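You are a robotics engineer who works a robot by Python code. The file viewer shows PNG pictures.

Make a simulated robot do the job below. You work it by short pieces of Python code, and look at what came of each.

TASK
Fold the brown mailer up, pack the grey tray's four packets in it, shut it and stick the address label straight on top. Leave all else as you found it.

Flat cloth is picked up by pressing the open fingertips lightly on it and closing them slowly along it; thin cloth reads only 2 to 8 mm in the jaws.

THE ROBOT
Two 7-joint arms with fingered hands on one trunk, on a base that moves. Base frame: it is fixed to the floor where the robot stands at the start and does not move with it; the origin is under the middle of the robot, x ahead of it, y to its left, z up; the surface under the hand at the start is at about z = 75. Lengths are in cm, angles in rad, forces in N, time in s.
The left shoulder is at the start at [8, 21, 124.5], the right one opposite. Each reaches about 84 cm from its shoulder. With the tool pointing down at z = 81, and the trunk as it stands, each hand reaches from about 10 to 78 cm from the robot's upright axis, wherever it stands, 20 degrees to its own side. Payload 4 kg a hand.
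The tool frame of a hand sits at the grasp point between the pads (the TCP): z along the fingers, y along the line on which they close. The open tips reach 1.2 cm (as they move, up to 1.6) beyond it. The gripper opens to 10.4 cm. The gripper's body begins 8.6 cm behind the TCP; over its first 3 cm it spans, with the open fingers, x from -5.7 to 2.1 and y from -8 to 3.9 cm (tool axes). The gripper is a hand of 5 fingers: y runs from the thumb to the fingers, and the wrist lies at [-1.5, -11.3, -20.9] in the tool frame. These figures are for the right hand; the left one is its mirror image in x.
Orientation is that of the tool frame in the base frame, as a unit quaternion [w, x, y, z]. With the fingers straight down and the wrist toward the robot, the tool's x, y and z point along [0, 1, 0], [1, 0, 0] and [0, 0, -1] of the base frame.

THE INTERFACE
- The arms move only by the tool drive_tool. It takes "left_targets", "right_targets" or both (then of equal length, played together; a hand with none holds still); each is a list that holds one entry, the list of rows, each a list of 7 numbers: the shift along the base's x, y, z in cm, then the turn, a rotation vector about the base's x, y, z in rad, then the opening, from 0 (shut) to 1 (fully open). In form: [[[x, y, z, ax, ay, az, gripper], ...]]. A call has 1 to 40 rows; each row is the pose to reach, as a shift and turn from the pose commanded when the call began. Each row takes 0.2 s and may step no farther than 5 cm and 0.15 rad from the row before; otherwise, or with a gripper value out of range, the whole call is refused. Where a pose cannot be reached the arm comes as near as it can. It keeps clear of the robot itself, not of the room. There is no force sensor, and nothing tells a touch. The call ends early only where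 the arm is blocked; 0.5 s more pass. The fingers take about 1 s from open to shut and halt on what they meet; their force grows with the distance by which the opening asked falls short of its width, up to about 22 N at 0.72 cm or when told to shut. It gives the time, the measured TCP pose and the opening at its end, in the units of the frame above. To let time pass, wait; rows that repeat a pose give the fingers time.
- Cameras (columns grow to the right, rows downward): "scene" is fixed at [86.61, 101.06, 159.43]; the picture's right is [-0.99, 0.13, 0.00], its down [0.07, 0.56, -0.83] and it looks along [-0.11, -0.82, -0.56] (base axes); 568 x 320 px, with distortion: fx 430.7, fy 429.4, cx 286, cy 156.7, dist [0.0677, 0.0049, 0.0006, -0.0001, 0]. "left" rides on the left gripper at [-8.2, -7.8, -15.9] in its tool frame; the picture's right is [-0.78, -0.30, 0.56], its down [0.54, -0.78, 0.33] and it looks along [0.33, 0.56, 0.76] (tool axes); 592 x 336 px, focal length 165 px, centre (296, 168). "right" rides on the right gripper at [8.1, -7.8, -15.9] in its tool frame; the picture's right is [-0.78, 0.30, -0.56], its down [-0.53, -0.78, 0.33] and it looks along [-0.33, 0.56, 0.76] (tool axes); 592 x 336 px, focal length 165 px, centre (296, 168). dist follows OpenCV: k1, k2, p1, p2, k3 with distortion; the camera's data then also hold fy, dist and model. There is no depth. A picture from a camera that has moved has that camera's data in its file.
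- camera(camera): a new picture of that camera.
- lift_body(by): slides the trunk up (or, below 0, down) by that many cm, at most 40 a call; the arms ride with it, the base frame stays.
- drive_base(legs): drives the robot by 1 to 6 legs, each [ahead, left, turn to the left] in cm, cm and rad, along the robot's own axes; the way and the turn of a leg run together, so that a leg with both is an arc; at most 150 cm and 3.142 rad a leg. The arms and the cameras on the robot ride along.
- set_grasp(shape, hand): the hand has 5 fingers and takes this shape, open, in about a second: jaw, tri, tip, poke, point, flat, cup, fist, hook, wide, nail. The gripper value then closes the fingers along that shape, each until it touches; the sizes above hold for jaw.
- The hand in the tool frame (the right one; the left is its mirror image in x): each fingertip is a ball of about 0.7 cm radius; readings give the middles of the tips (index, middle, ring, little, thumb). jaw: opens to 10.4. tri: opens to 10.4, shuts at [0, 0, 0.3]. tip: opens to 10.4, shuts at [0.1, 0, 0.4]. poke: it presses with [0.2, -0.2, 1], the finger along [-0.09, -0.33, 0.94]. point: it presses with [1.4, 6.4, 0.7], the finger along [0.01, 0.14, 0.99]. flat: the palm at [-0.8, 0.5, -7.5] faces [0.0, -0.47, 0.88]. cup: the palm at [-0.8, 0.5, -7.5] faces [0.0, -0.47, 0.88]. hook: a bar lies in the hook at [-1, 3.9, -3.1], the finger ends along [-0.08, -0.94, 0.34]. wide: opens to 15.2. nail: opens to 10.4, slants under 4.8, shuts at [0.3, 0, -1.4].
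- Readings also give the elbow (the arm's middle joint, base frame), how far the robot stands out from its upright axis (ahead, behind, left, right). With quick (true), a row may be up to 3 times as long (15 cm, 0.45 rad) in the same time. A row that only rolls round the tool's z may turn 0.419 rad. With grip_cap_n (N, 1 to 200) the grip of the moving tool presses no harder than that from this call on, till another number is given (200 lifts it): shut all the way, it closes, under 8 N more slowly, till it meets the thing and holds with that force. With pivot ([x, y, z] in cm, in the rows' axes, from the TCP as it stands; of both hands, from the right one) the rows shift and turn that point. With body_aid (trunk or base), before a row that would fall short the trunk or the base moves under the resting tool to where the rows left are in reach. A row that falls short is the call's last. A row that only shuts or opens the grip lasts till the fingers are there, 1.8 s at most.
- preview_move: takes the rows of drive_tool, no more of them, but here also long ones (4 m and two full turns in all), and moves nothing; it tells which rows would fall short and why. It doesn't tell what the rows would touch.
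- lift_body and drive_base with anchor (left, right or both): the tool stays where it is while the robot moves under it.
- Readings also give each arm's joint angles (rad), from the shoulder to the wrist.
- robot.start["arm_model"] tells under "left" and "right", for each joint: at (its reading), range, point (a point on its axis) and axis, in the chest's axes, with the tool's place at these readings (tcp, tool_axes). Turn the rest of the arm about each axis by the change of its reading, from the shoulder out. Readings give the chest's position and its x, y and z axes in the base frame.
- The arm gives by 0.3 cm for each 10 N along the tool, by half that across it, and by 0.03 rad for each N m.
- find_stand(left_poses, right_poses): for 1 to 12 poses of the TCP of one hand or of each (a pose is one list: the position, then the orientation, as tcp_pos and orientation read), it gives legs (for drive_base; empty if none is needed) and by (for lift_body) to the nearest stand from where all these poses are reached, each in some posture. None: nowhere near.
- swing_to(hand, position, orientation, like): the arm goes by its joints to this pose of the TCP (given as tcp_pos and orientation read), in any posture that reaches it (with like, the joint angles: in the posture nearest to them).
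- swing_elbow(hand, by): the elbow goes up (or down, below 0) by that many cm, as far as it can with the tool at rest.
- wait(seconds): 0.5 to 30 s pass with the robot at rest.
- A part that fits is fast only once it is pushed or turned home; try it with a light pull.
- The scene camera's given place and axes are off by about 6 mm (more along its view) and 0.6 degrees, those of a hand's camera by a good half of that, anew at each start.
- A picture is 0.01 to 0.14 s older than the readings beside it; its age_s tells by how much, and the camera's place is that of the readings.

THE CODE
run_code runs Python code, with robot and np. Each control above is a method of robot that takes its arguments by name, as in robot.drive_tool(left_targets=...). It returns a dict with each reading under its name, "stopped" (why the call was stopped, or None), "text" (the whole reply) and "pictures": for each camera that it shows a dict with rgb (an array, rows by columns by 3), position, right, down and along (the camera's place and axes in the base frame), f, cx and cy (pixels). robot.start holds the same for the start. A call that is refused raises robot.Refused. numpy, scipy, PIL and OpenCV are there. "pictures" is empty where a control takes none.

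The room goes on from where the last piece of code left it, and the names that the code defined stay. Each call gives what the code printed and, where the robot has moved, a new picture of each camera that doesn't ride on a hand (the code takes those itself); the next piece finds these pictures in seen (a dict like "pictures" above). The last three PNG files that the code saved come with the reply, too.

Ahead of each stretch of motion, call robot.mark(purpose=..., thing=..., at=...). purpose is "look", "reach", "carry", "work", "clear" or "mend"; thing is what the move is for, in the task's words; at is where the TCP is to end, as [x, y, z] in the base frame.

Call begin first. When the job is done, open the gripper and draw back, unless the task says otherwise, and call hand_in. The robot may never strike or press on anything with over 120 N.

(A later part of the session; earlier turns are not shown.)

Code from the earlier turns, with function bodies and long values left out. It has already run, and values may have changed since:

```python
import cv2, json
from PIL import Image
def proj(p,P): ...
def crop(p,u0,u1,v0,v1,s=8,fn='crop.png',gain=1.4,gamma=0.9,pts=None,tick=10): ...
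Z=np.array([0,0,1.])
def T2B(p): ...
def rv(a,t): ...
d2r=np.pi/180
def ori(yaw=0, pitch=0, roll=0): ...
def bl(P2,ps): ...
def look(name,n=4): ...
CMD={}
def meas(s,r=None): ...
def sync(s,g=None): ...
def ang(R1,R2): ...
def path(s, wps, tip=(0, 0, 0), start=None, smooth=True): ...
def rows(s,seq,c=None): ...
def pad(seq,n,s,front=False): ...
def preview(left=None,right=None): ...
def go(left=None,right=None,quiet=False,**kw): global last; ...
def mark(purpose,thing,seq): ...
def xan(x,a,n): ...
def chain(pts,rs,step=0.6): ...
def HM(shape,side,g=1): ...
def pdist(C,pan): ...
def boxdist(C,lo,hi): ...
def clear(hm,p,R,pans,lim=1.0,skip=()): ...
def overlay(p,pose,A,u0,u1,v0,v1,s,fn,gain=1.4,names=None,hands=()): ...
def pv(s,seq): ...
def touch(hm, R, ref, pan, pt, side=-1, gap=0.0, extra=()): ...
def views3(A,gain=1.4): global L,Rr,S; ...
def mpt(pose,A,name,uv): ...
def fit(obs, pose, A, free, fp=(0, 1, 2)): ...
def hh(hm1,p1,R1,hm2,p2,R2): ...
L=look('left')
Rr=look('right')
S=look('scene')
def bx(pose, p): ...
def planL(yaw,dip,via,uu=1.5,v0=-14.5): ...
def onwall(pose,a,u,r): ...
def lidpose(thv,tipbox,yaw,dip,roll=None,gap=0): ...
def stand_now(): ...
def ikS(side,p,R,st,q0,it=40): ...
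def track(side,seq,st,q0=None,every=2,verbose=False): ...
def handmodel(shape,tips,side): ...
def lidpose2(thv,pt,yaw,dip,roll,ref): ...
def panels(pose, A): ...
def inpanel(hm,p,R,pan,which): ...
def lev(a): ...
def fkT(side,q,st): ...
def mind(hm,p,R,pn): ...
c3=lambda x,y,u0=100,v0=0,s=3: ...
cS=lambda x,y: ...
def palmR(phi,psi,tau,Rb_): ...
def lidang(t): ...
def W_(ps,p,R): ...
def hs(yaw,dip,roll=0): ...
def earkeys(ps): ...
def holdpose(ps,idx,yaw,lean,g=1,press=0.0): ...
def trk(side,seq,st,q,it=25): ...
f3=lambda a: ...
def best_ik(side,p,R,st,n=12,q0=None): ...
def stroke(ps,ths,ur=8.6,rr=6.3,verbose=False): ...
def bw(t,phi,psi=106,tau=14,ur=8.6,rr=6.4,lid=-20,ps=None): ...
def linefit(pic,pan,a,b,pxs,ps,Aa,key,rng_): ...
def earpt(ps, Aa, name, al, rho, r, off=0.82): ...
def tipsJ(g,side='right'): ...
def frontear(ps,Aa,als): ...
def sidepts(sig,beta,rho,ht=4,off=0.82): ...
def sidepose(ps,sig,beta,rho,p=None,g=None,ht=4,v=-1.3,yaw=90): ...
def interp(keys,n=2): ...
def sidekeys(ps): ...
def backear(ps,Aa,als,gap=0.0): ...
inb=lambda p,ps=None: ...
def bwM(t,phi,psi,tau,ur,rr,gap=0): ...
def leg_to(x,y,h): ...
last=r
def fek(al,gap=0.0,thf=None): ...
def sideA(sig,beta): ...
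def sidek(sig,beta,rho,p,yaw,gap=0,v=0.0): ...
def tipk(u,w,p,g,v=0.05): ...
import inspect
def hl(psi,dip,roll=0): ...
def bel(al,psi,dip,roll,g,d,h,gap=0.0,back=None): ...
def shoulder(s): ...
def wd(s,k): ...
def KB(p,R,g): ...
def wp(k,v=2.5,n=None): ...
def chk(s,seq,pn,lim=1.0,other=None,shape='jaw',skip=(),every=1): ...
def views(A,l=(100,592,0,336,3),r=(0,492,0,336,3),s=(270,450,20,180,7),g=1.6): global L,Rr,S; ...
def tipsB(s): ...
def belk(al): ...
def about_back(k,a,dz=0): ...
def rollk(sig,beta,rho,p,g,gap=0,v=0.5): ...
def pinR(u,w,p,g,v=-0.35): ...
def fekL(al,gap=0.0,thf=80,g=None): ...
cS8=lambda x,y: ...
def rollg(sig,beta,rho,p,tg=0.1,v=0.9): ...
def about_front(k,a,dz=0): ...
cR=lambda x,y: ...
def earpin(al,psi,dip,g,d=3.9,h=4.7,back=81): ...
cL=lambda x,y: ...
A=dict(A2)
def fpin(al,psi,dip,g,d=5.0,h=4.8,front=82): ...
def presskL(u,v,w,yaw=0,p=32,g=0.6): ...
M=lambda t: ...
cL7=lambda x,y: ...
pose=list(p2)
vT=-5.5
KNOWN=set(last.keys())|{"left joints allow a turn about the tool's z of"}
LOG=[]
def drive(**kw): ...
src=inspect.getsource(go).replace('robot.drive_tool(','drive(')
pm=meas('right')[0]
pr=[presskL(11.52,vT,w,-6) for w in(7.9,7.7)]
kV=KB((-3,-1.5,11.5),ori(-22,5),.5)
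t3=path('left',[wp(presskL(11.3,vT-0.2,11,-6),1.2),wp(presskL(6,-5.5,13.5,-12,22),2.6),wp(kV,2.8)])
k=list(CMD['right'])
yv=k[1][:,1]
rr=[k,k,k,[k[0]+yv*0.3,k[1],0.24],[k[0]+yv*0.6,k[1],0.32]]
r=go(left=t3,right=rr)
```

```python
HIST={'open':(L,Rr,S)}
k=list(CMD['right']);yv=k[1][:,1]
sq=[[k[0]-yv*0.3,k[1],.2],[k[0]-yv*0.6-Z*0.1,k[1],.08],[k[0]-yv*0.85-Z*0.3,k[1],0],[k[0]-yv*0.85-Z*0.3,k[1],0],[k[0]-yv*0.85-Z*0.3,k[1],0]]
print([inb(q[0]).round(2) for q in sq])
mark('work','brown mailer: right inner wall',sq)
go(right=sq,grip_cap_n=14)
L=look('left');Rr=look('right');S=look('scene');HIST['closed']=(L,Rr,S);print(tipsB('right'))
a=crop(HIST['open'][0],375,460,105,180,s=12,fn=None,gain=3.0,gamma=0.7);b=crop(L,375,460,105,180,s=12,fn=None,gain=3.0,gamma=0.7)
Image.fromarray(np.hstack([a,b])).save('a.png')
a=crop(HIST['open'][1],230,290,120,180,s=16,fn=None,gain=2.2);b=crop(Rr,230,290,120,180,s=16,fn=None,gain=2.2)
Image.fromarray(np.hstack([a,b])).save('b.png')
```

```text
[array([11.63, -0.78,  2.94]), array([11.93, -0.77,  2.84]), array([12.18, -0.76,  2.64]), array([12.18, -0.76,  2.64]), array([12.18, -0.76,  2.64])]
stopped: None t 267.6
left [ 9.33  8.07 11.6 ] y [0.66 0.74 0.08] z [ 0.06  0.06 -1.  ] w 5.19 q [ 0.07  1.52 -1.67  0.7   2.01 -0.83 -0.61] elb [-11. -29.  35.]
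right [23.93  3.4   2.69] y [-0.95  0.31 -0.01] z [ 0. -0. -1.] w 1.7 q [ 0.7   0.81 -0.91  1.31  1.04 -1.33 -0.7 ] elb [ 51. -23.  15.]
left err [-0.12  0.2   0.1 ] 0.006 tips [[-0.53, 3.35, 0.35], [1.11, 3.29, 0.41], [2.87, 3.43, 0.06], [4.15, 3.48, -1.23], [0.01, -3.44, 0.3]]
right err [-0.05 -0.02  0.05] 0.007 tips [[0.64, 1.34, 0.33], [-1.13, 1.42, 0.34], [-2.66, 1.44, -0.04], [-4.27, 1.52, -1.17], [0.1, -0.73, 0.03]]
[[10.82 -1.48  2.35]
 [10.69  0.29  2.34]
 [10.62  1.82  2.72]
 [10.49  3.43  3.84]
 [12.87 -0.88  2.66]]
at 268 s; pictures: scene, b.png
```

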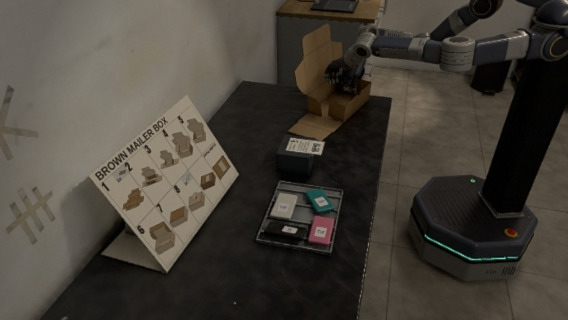

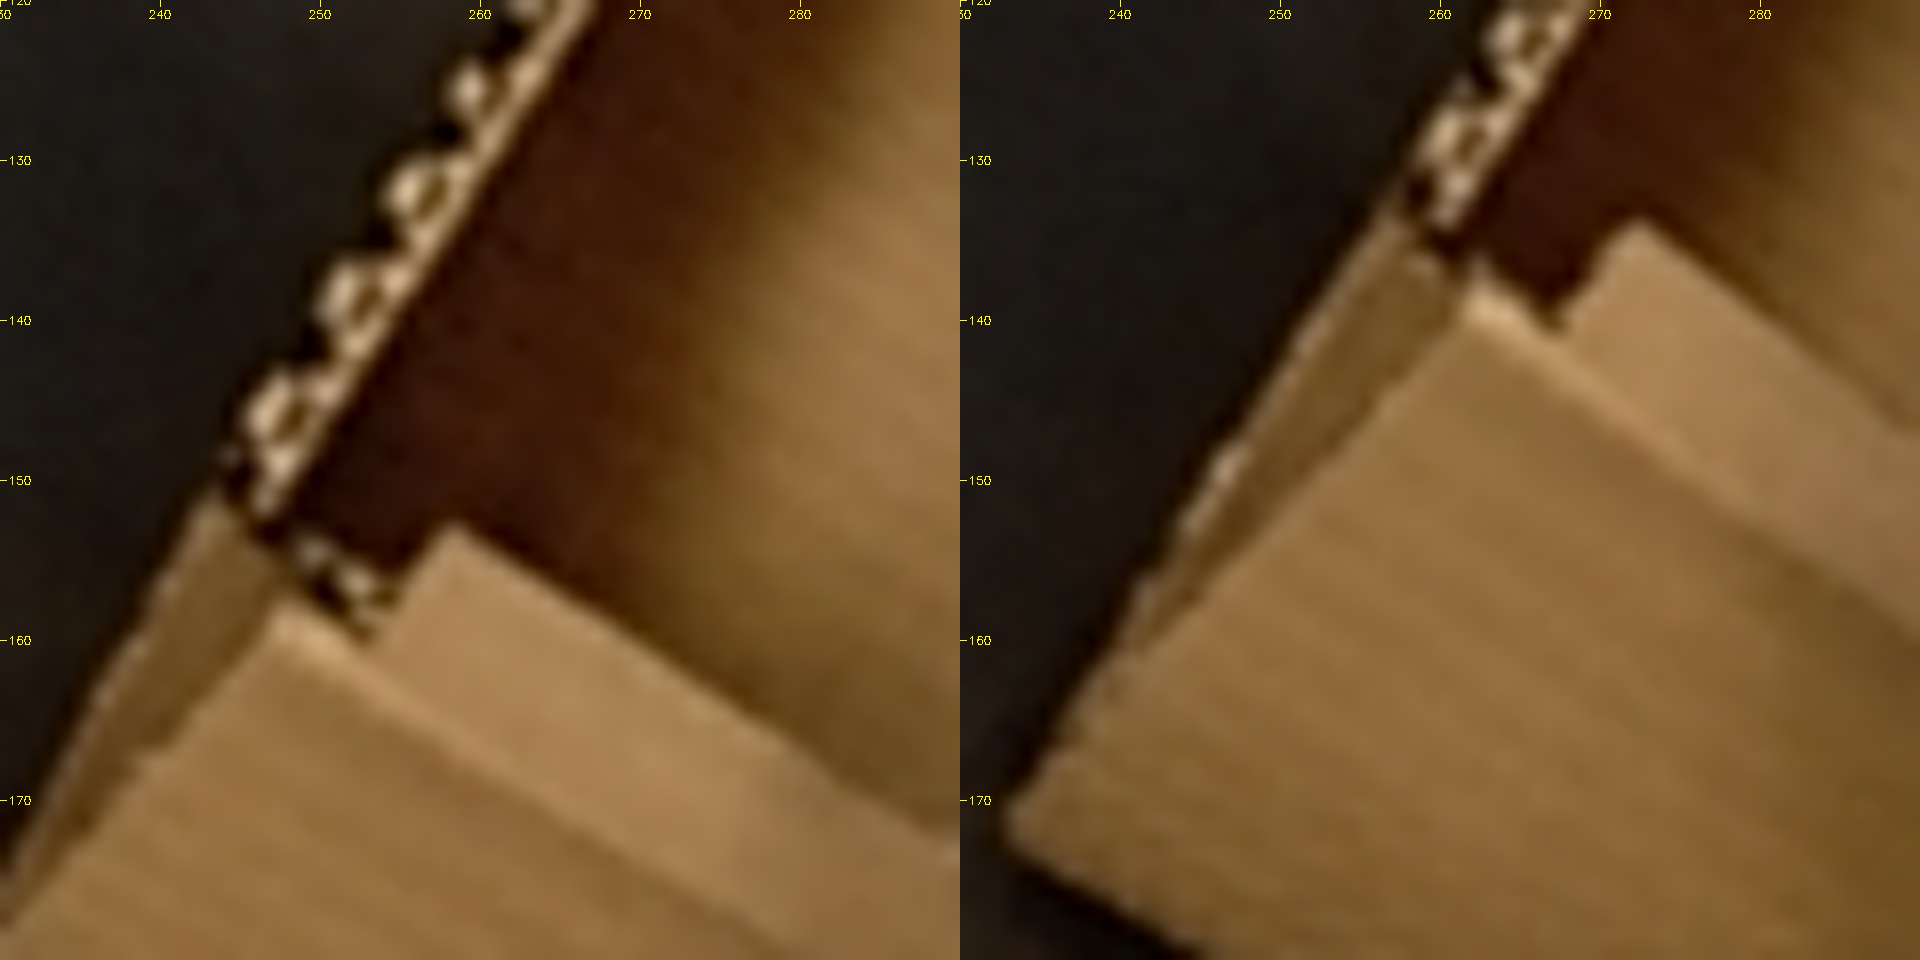

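```python
crop(HIST['open'][0],375,465,105,180,s=15,fn='a.png',gain=3.2,gamma=0.65);crop(L,375,465,105,180,s=15,fn='b.png',gain=3.2,gamma=0.65);crop(L,220,420,140,336,s=7,fn='c.png',gain=1.8)
print(robot.start.keys());print(robot.start['text'][:1500])
```

```text
dict_keys(['stopped', 'text', 'clock', 'left_tcp_pos', 'left_orientation', 'left_gripper_width', 'left_shape', 'left_fingertips', 'left_joint angles', 'left_elbow', 'right_tcp_pos', 'right_orientation', 'right_gripper_width', 'right_shape', 'right_fingertips', 'right_joint angles', 'right_elbow', 'trunk travel left (down, up)', 'robot x, y, heading', 'stands out', 'chest position', 'chest axes', 'pictures', 'arm_model'])
clock: 0.0
left_tcp_pos: [56.74, 6.37, 100.74]
left_orientation: [-0.001, 0.708, 0.706, 0.0]
left_gripper_width: 10.39
left_shape: jaw
left_fingertips: [[-0.58, 5.78, 0.31], [1.16, 5.88, 0.39], [2.7, 6.06, -0.01], [4.35, 5.65, -1.95], [0.02, -5.97, 0.15]]
left_joint angles: [-0.264, 0.714, -0.106, 1.58, -0.148, -1.679, 0.304]
left_elbow: [25.6, 16.53, 100.39]
right_tcp_pos: [37.79, -31.7, 100.77]
right_orientation: [0.0, 0.707, 0.707, 0.0]
right_gripper_width: 10.36
right_shape: jaw
right_fingertips: [[0.68, 5.84, 0.26], [-1.0, 5.85, 0.45], [-2.8, 5.94, -0.01], [-4.28, 5.71, -1.94], [0.08, -5.89, 0.21]]
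right_joint angles: [0.391, 0.33, 0.213, 2.258, 0.316, -2.012, -0.393]
right_elbow: [15.42, -23.58, 95.56]
trunk travel left (down, up): [-62.0, 22.0]
robot x, y, heading: [0.05, -0.16, -0.001]
stands out: [64.3, 27.0, 28.8, 37.9]
chest position: [0.31, -0.08, 124.57]
chest axes: [[1.0, 0.0, -0.0023], [0.0, 1.0, 0.0006], [0.0023, -0.0006, 1.0]]
at 268 s; pictures: a.png, b.png, c.png
```

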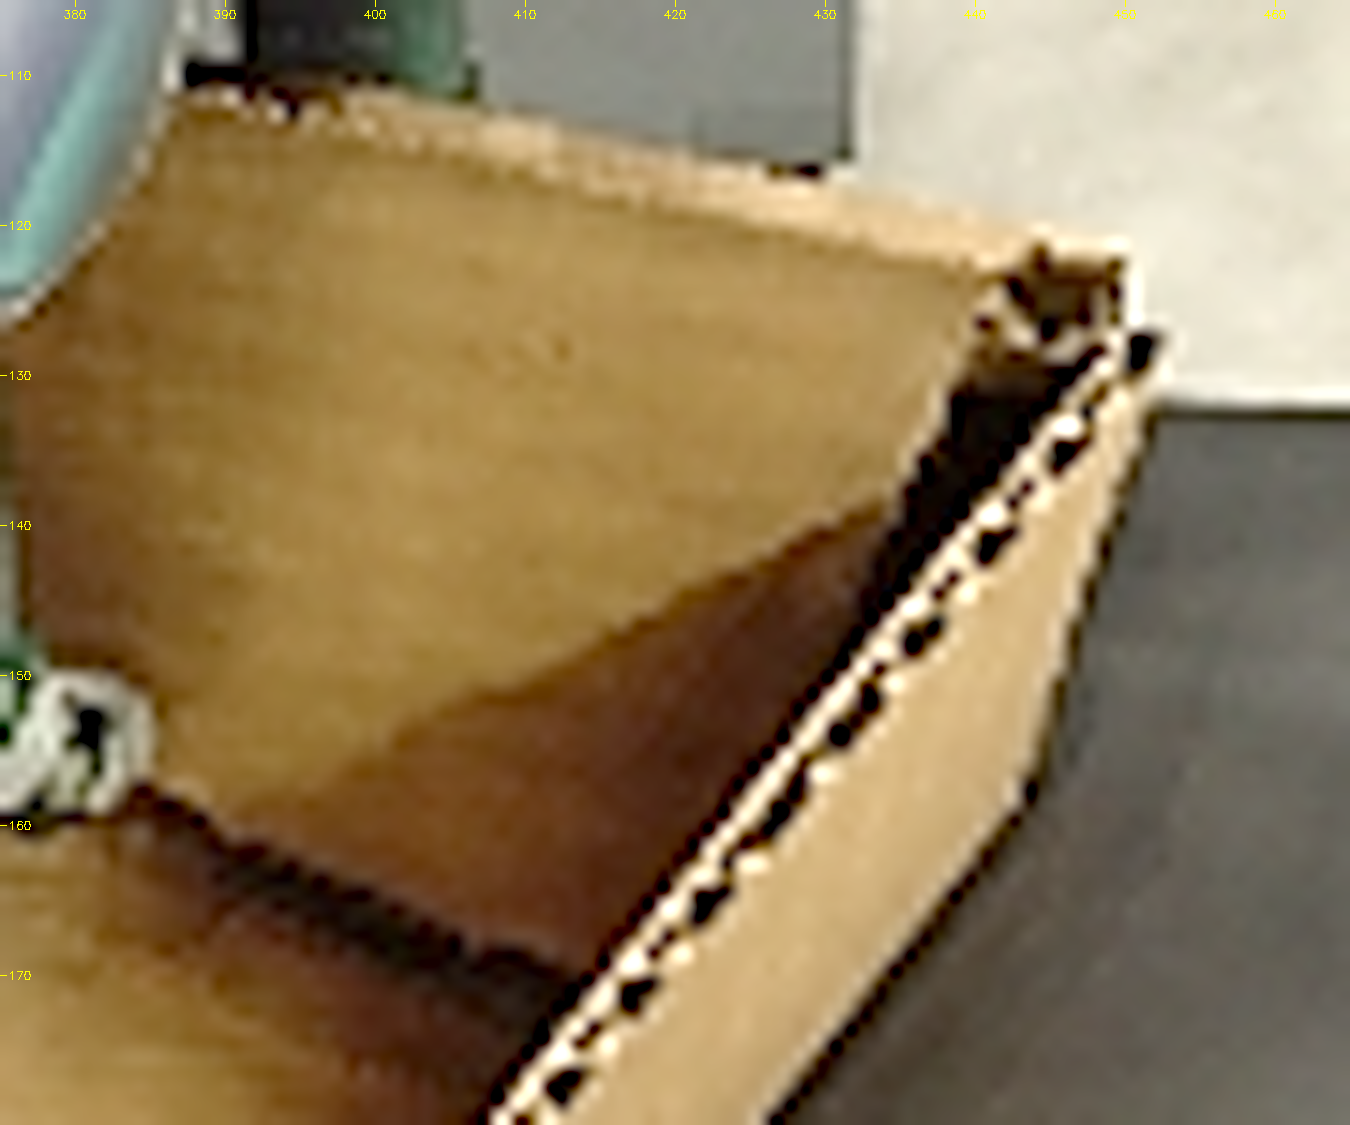

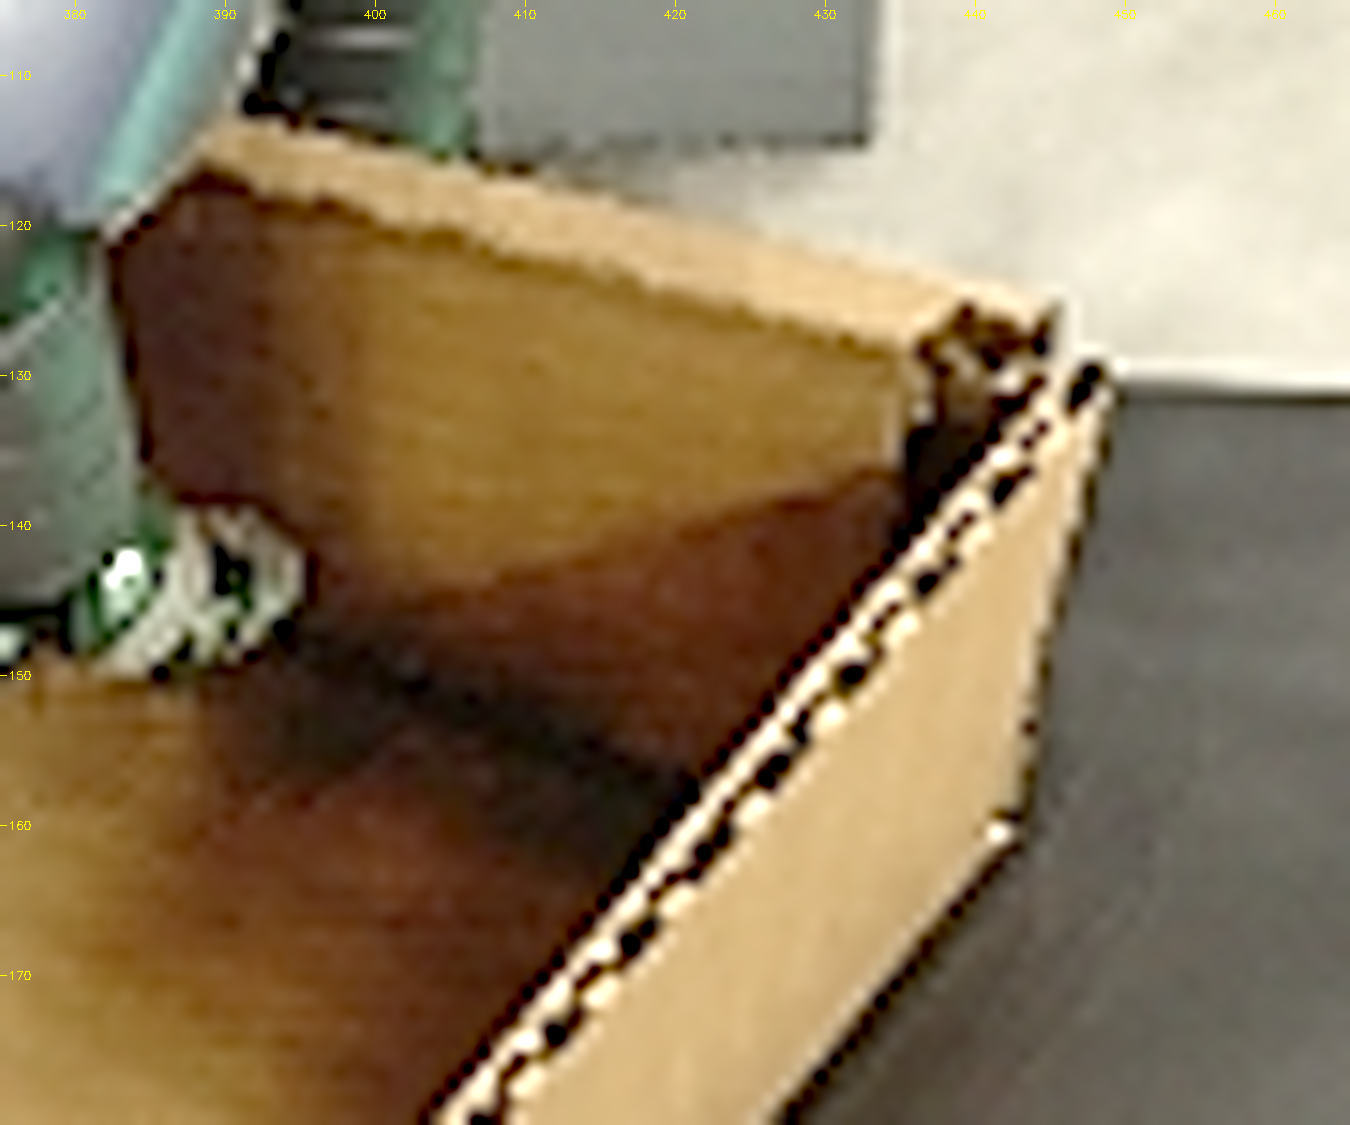

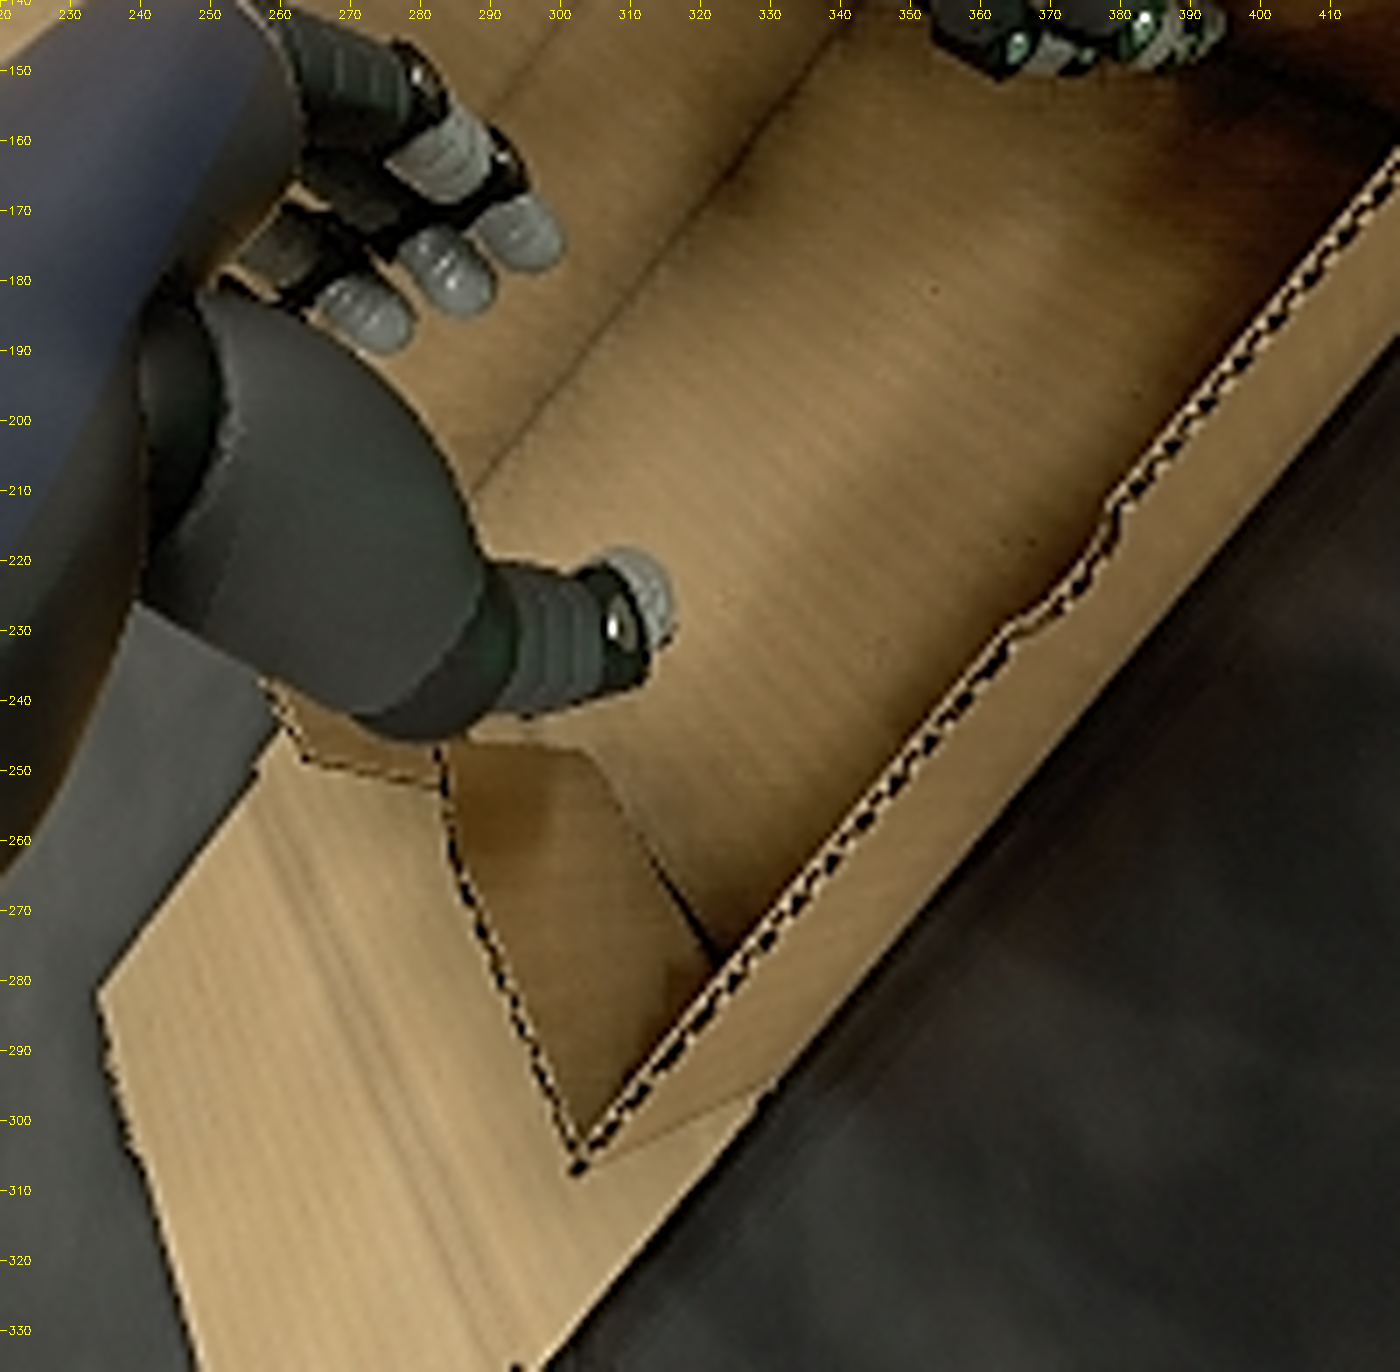

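```python
c15=lambda x,y:(375+x/15,105+y/15);c7=lambda x,y:(220+x/7,140+y/7)
obs=[(L,'front',(11.8,-15.43),c15(1085,378)),(L,'base',(12.1,-7.75),c15(1005,835)),(L,'front',(-11.8,-15.43),c7(578,1165)),(L,'base',(-11.8,-7.7),c7(778,1082)),(L,'iL',(-28.28,7.1),c7(98,990)),(L,'sL',(-20.1,7.75),c7(256,768)),(L,'front',(0,-15.0),c7(1075,578))]
pL,AL=fit(obs,pose,A,['front'])
def draw(im,cam,ps,a,n,q0,q1,off,col,o,s,N=14):
    Rp,tt,_=panels(ps,a)[n]
    for q in np.linspace(q0,q1,N):
        x=proj(cam,T2B(Rp@np.array([*q,off])+tt));cv2.circle(im,(int((x[0]-o[0])*s),int((x[1]-o[1])*s)),2,col,-1)
im=crop(L,375,465,105,180,s=15,fn=None,gain=3.2,gamma=0.65)
for t_,col in((60,(0,255,0)),(90,(255,0,0))):
    a={**AL,'sR':90,'tR':t_,'iR':180-t_}
    draw(im,L,pL,a,'iR',(20.72,-7.45),(20.72,0),-0.125,col,(375,105),15)
    draw(im,L,pL,a,'iR',(28.28,-7.1),(28.28,0),-0.125,col,(375,105),15)
    draw(im,L,pL,a,'iR',(20.72,-7.45),(28.28,-7.1),-0.125,col,(375,105),15)
    draw(im,L,pL,a,'tR',(20.1,-7.45),(20.1,0),-0.125,col,(375,105),15)
draw(im,L,pL,a,'base',(11.3,-5.5),(11.3,-2.6),0.125,(0,255,255),(375,105),15,8)
Image.fromarray(im).save('a.png')
print([inb(meas('right')[0]+meas('right')[1]@np.array(t),pL).round(2) for t in last['right_fingertips']])
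```

```text
pose [ 12.76   8.61 -18.2    0.  ] {'front': np.float64(87.9)} res [-0.4  1.3  0.2  0.3  0.7 -0.2  0.6 -1.2  0.7  0.4  0.1  0.1 -0.2  0.1]
[array([10.91, -2.1 ,  2.35]), array([10.83, -0.33,  2.34]), array([10.81,  1.2 ,  2.72]), array([10.72,  2.82,  3.84]), array([12.98, -1.56,  2.66])]
at 268 s; pictures: a.png
```

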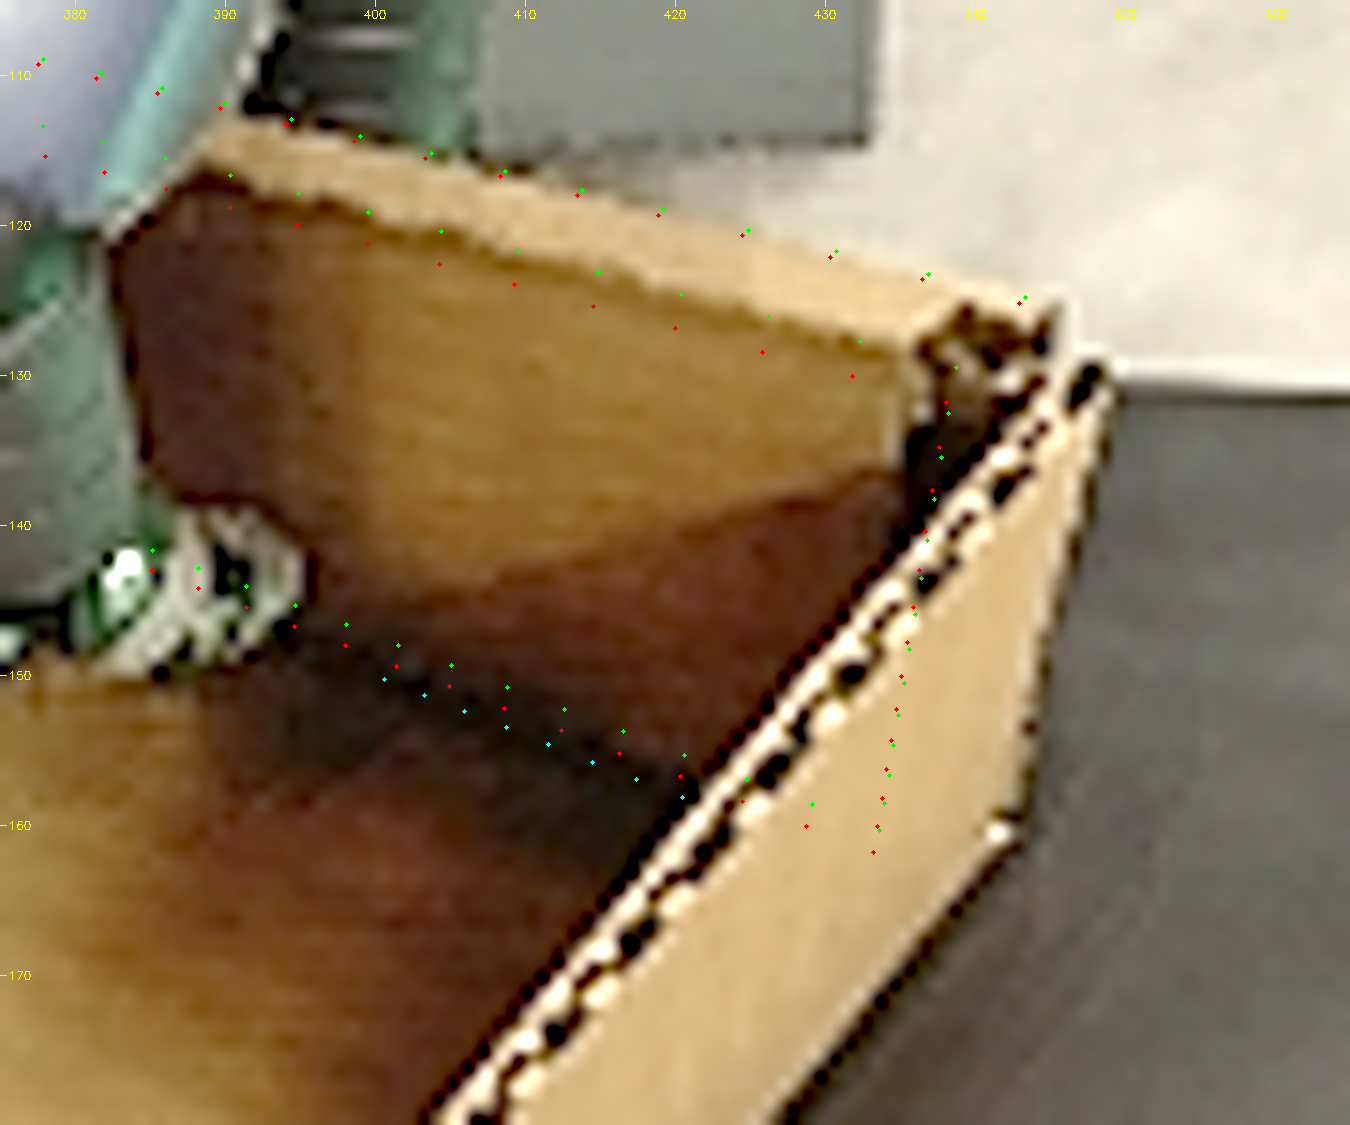

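```python
pose=list(pL);Rb=rv(Z,pose[2]*d2r);A.update(front=87.5,back=85,tR=65,iR=115,sR=90)
uT=11.72;vT=-6.0
t2=path('left',[wp(presskL(3.5,-5.3,14.0,-14,20),2.8),wp(presskL(9.3,-6.2,13.3,-7,30),2.6),wp(presskL(uT,vT-0.1,11.4,-6,30),1.8),wp(presskL(uT,vT,9.6,-6,30),1.2)])
for i,q in enumerate(t2):print(i,hh(HM('jaw','left',q[2]),q[0],q[1],HM('jaw','right',.07),*meas('right')),end='; ')
print(pv('left',t2))
mark('reach','brown mailer: top of the right wall',t2)
go(left=t2,quiet=True)
print(tipsB('left')[1]);HIST['above']=(look('left'),look('right'))
pr=[presskL(u,vT,w,-6,30) for u,w in((11.72,9.0),(11.68,8.5),(11.62,8.0))]
k=list(CMD['right']);rr=[k,[k[0]-Z*0.3,k[1],0],[k[0]-Z*0.6,k[1],0]]
mark('work','brown mailer: press the top of the right wall down',pr)
go(left=pr,right=rr)
L=look('left');Rr=look('right');HIST['p1']=(L,Rr);print(tipsB('right'),tipsB('left'))
a=crop(HIST['above'][1],240,310,115,180,s=13,fn=None,gain=2.6);b=crop(Rr,240,310,115,180,s=13,fn=None,gain=2.6)
Image.fromarray(np.hstack([a,b])).save('b.png')
a=crop(HIST['above'][0],265,335,150,235,s=13,fn=None,gain=2.4);b=crop(L,265,335,150,235,s=13,fn=None,gain=2.4)
Image.fromarray(np.hstack([a,b])).save('c.png')
```

```text
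0 index/middle 7.2; 1 index/palm 6.2; 2 index/palm 5.3; 3 index/palm 4.7; 4 index/palm 3.7; 5 index/palm 3.0; 6 middle/palm 2.4; 7 middle/palm 2.0; 8 middle/palm 1.8; 9 middle/palm 1.5; every row is in reach
[11.99 -5.9   9.52]
stopped: None t 271.3
left [21.6  -4.54  7.28] y [0.36 0.78 0.52] z [ 0.21  0.47 -0.86] w 6.23 q [ 0.34  0.96 -1.66  1.63 -0.01 -0.64  1.08] elb [-14. -38.  19.]
right [23.79  3.55  2.57] y [-0.95  0.31 -0.  ] z [ 0. -0. -1.] w 1.19 q [ 0.7   0.81 -0.92  1.3   1.04 -1.31 -0.7 ] elb [ 51. -22.  15.]
left err [ 0.11 -0.17  0.84] 0.023 tips [[-0.58, 3.73, 0.43], [1.11, 4.12, 0.26], [2.8, 3.78, -0.01], [4.25, 4.06, -1.16], [0.05, -3.9, 0.35]]
right err [-0.2   0.12  0.53] 0.004 tips [[0.57, 1.05, 0.32], [-1.06, 1.04, 0.22], [-2.69, 1.24, -0.01], [-4.31, 1.08, -1.16], [-0.03, -0.78, 0.19]]
[[11.01 -1.94  2.25]
 [11.02 -0.31  2.35]
 [10.82  1.32  2.57]
 [10.97  2.95  3.72]
 [12.84 -1.33  2.38]] [[ 13.47  -6.4    8.84]
 [ 11.82  -5.97   9.2 ]
 [ 10.1   -6.2    9.25]
 [  8.62  -6.4   10.39]
 [ 12.09 -12.86   4.96]]
at 271 s; pictures: scene, b.png, c.png
```

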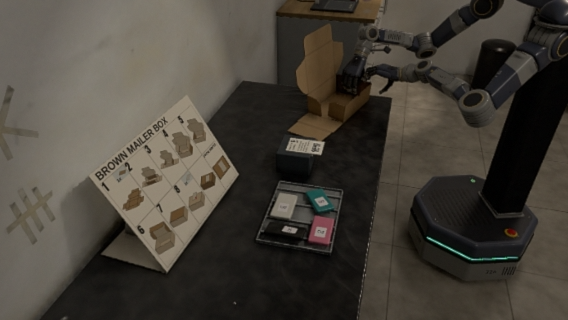

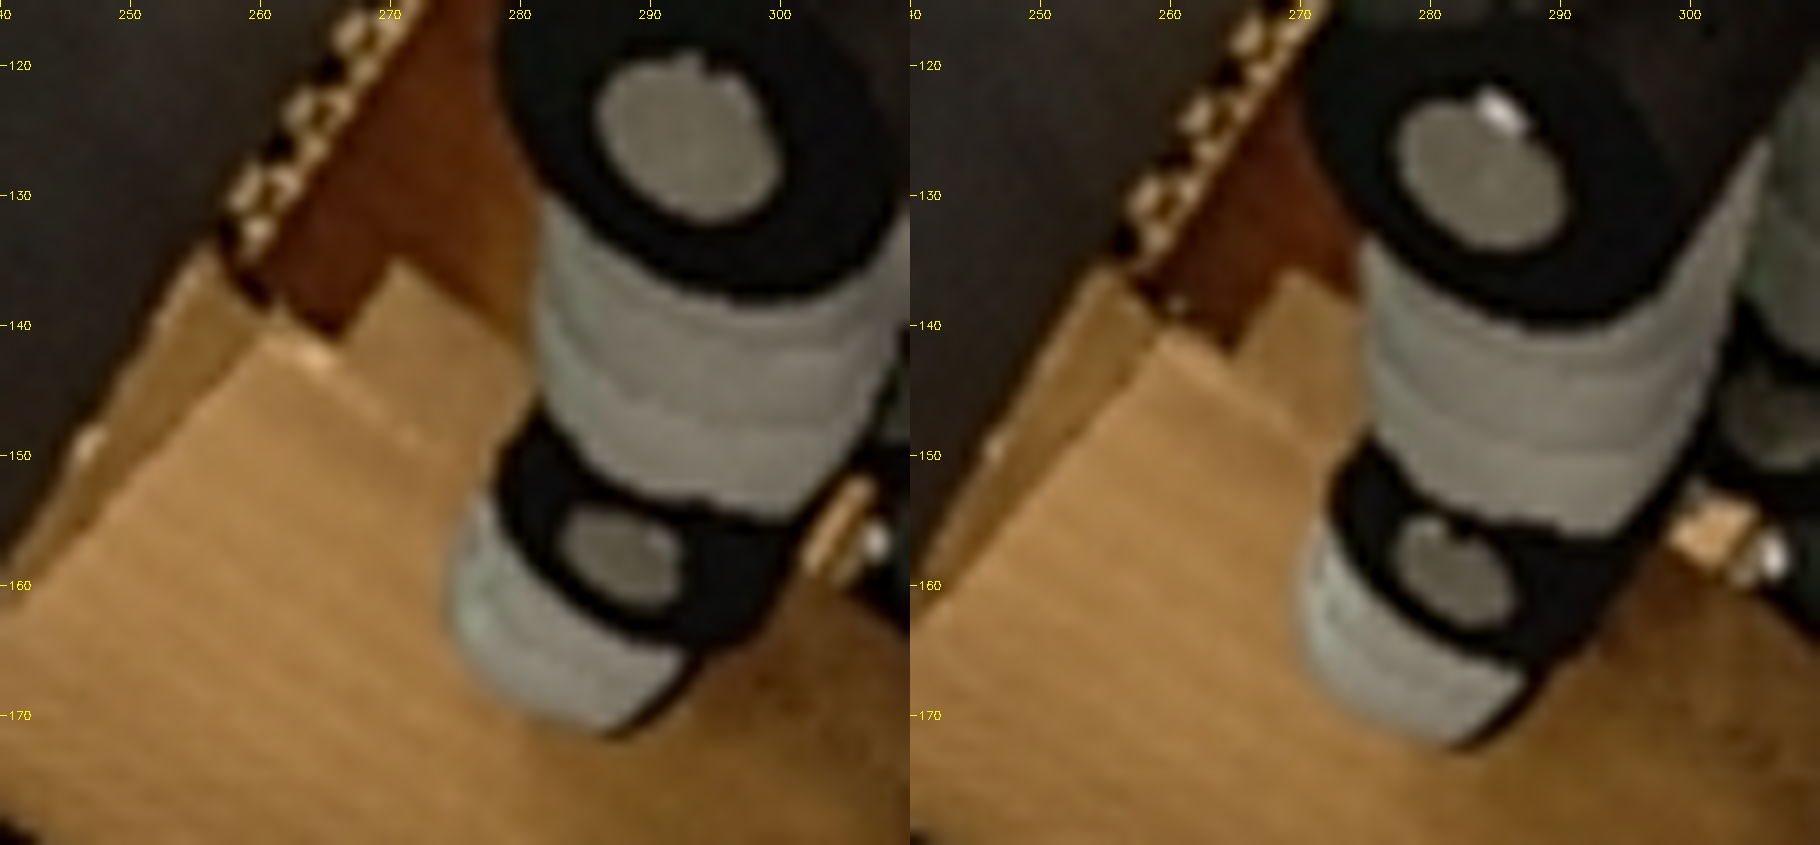

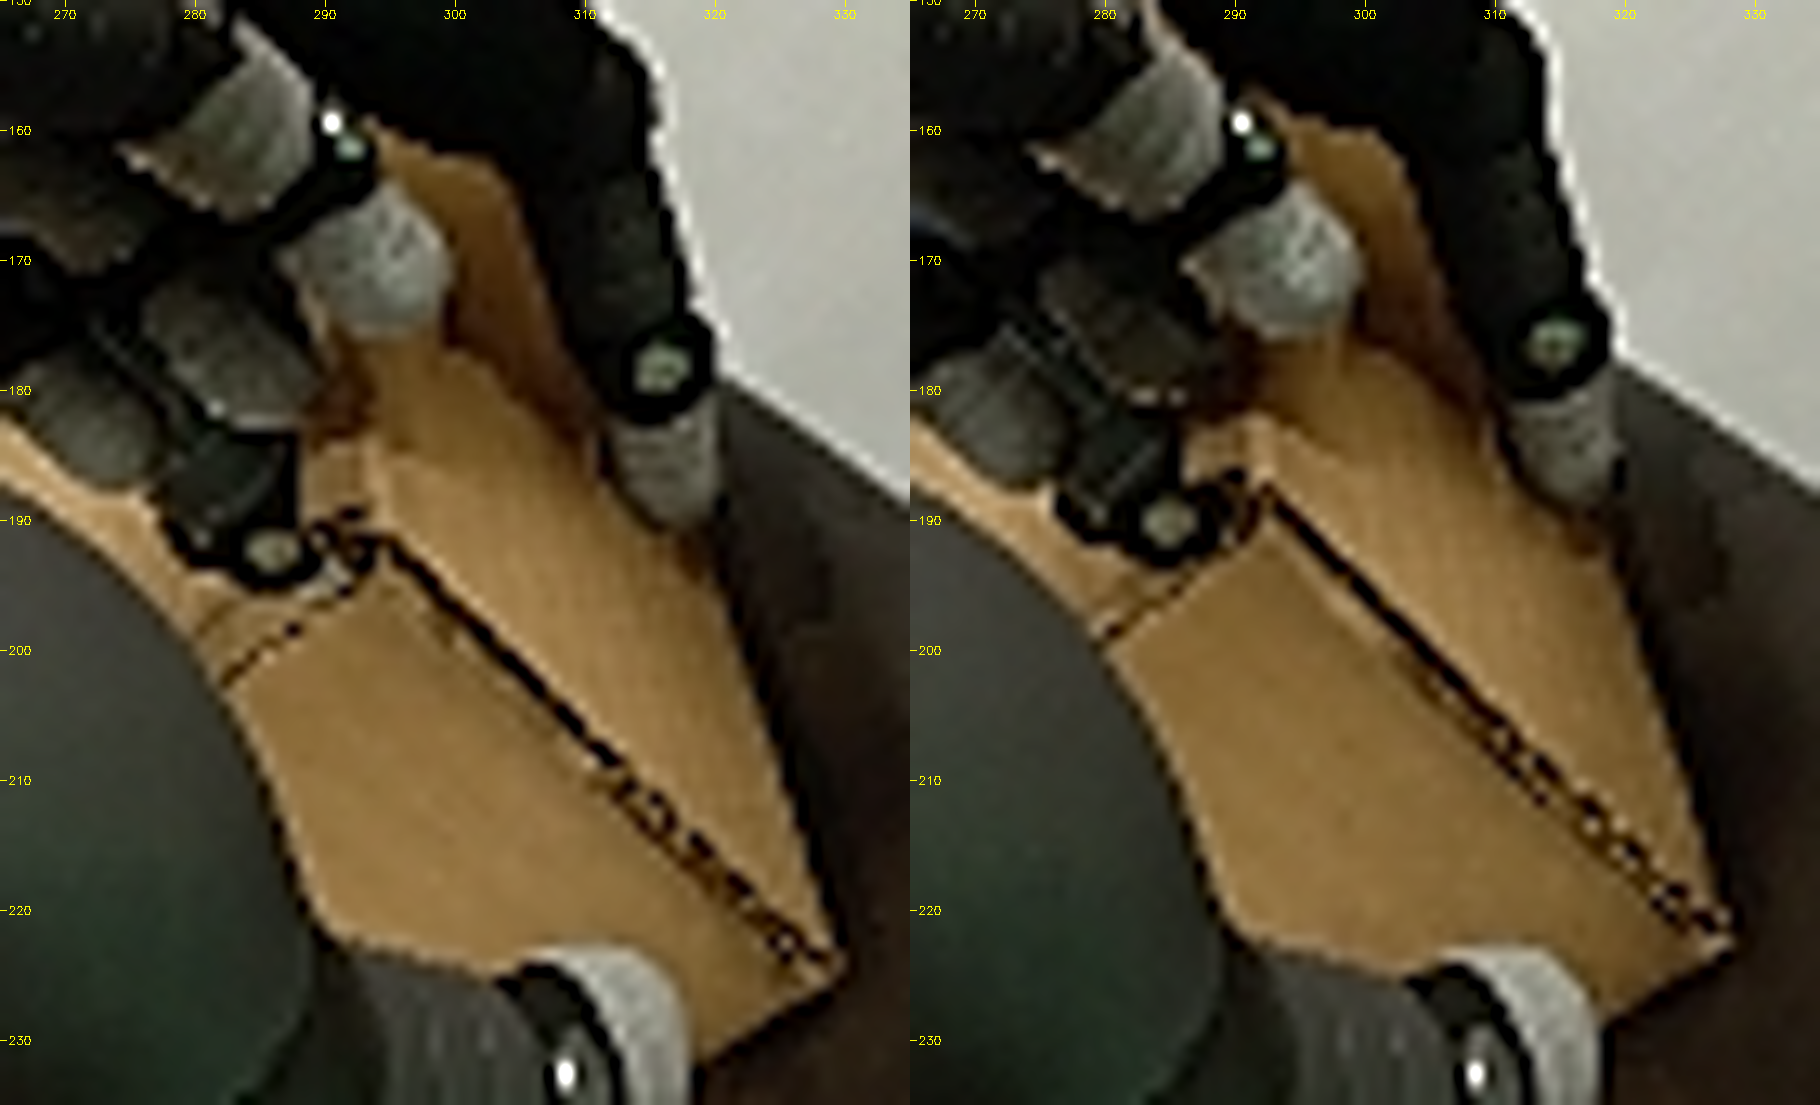

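```python
pr=[presskL(u,vT,w,-6,30) for u,w in((11.55,7.7),(11.48,7.4),(11.42,7.2),(11.42,7.2))]
k=list(CMD['right']);rr=[k,k]
go(left=pr,right=rr,grip_cap_n=8)
L=look('left');Rr=look('right');HIST['p2']=(L,Rr);print(tipsB('right'),tipsB('left'))
a=crop(HIST['p1'][1],240,310,115,180,s=13,fn=None,gain=2.6);b=crop(Rr,240,310,115,180,s=13,fn=None,gain=2.6)
Image.fromarray(np.hstack([a,b])).save('b.png')
a=crop(HIST['p1'][0],265,335,150,235,s=13,fn=None,gain=2.4);b=crop(L,265,335,150,235,s=13,fn=None,gain=2.4)
Image.fromarray(np.hstack([a,b])).save('c.png')
```

```text
stopped: None t 272.6
left [21.52 -4.51  7.07] y [0.36 0.76 0.54] z [ 0.22  0.49 -0.84] w 6.23 q [ 0.36  0.94 -1.67  1.63 -0.06 -0.62  1.1 ] elb [-14. -38.  19.]
right [23.83  3.5   2.55] y [-0.95  0.31 -0.  ] z [ 0. -0. -1.] w 1.17 q [ 0.69  0.81 -0.92  1.29  1.04 -1.31 -0.71] elb [ 51. -23.  15.]
left err [ 0.22 -0.2   1.43] 0.045 tips [[-0.58, 3.73, 0.43], [1.06, 4.11, 0.4], [2.8, 3.78, -0.01], [4.25, 4.06, -1.16], [0.05, -3.9, 0.35]]
right err [-0.16  0.07  0.51] 0.005 tips [[0.57, 1.05, 0.32], [-1.06, 1.04, 0.22], [-2.71, 1.21, -0.04], [-4.31, 1.08, -1.16], [0.01, -0.96, 0.2]]
[[11.07 -1.97  2.23]
 [11.07 -0.34  2.32]
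 [10.9   1.31  2.58]
 [11.02  2.91  3.69]
 [13.08 -1.41  2.35]] [[ 13.4   -6.43   8.7 ]
 [ 11.81  -5.94   8.95]
 [ 10.03  -6.24   9.13]
 [  8.56  -6.45  10.27]
 [ 11.99 -12.8    4.69]]
at 273 s; pictures: scene, b.png, c.png
```

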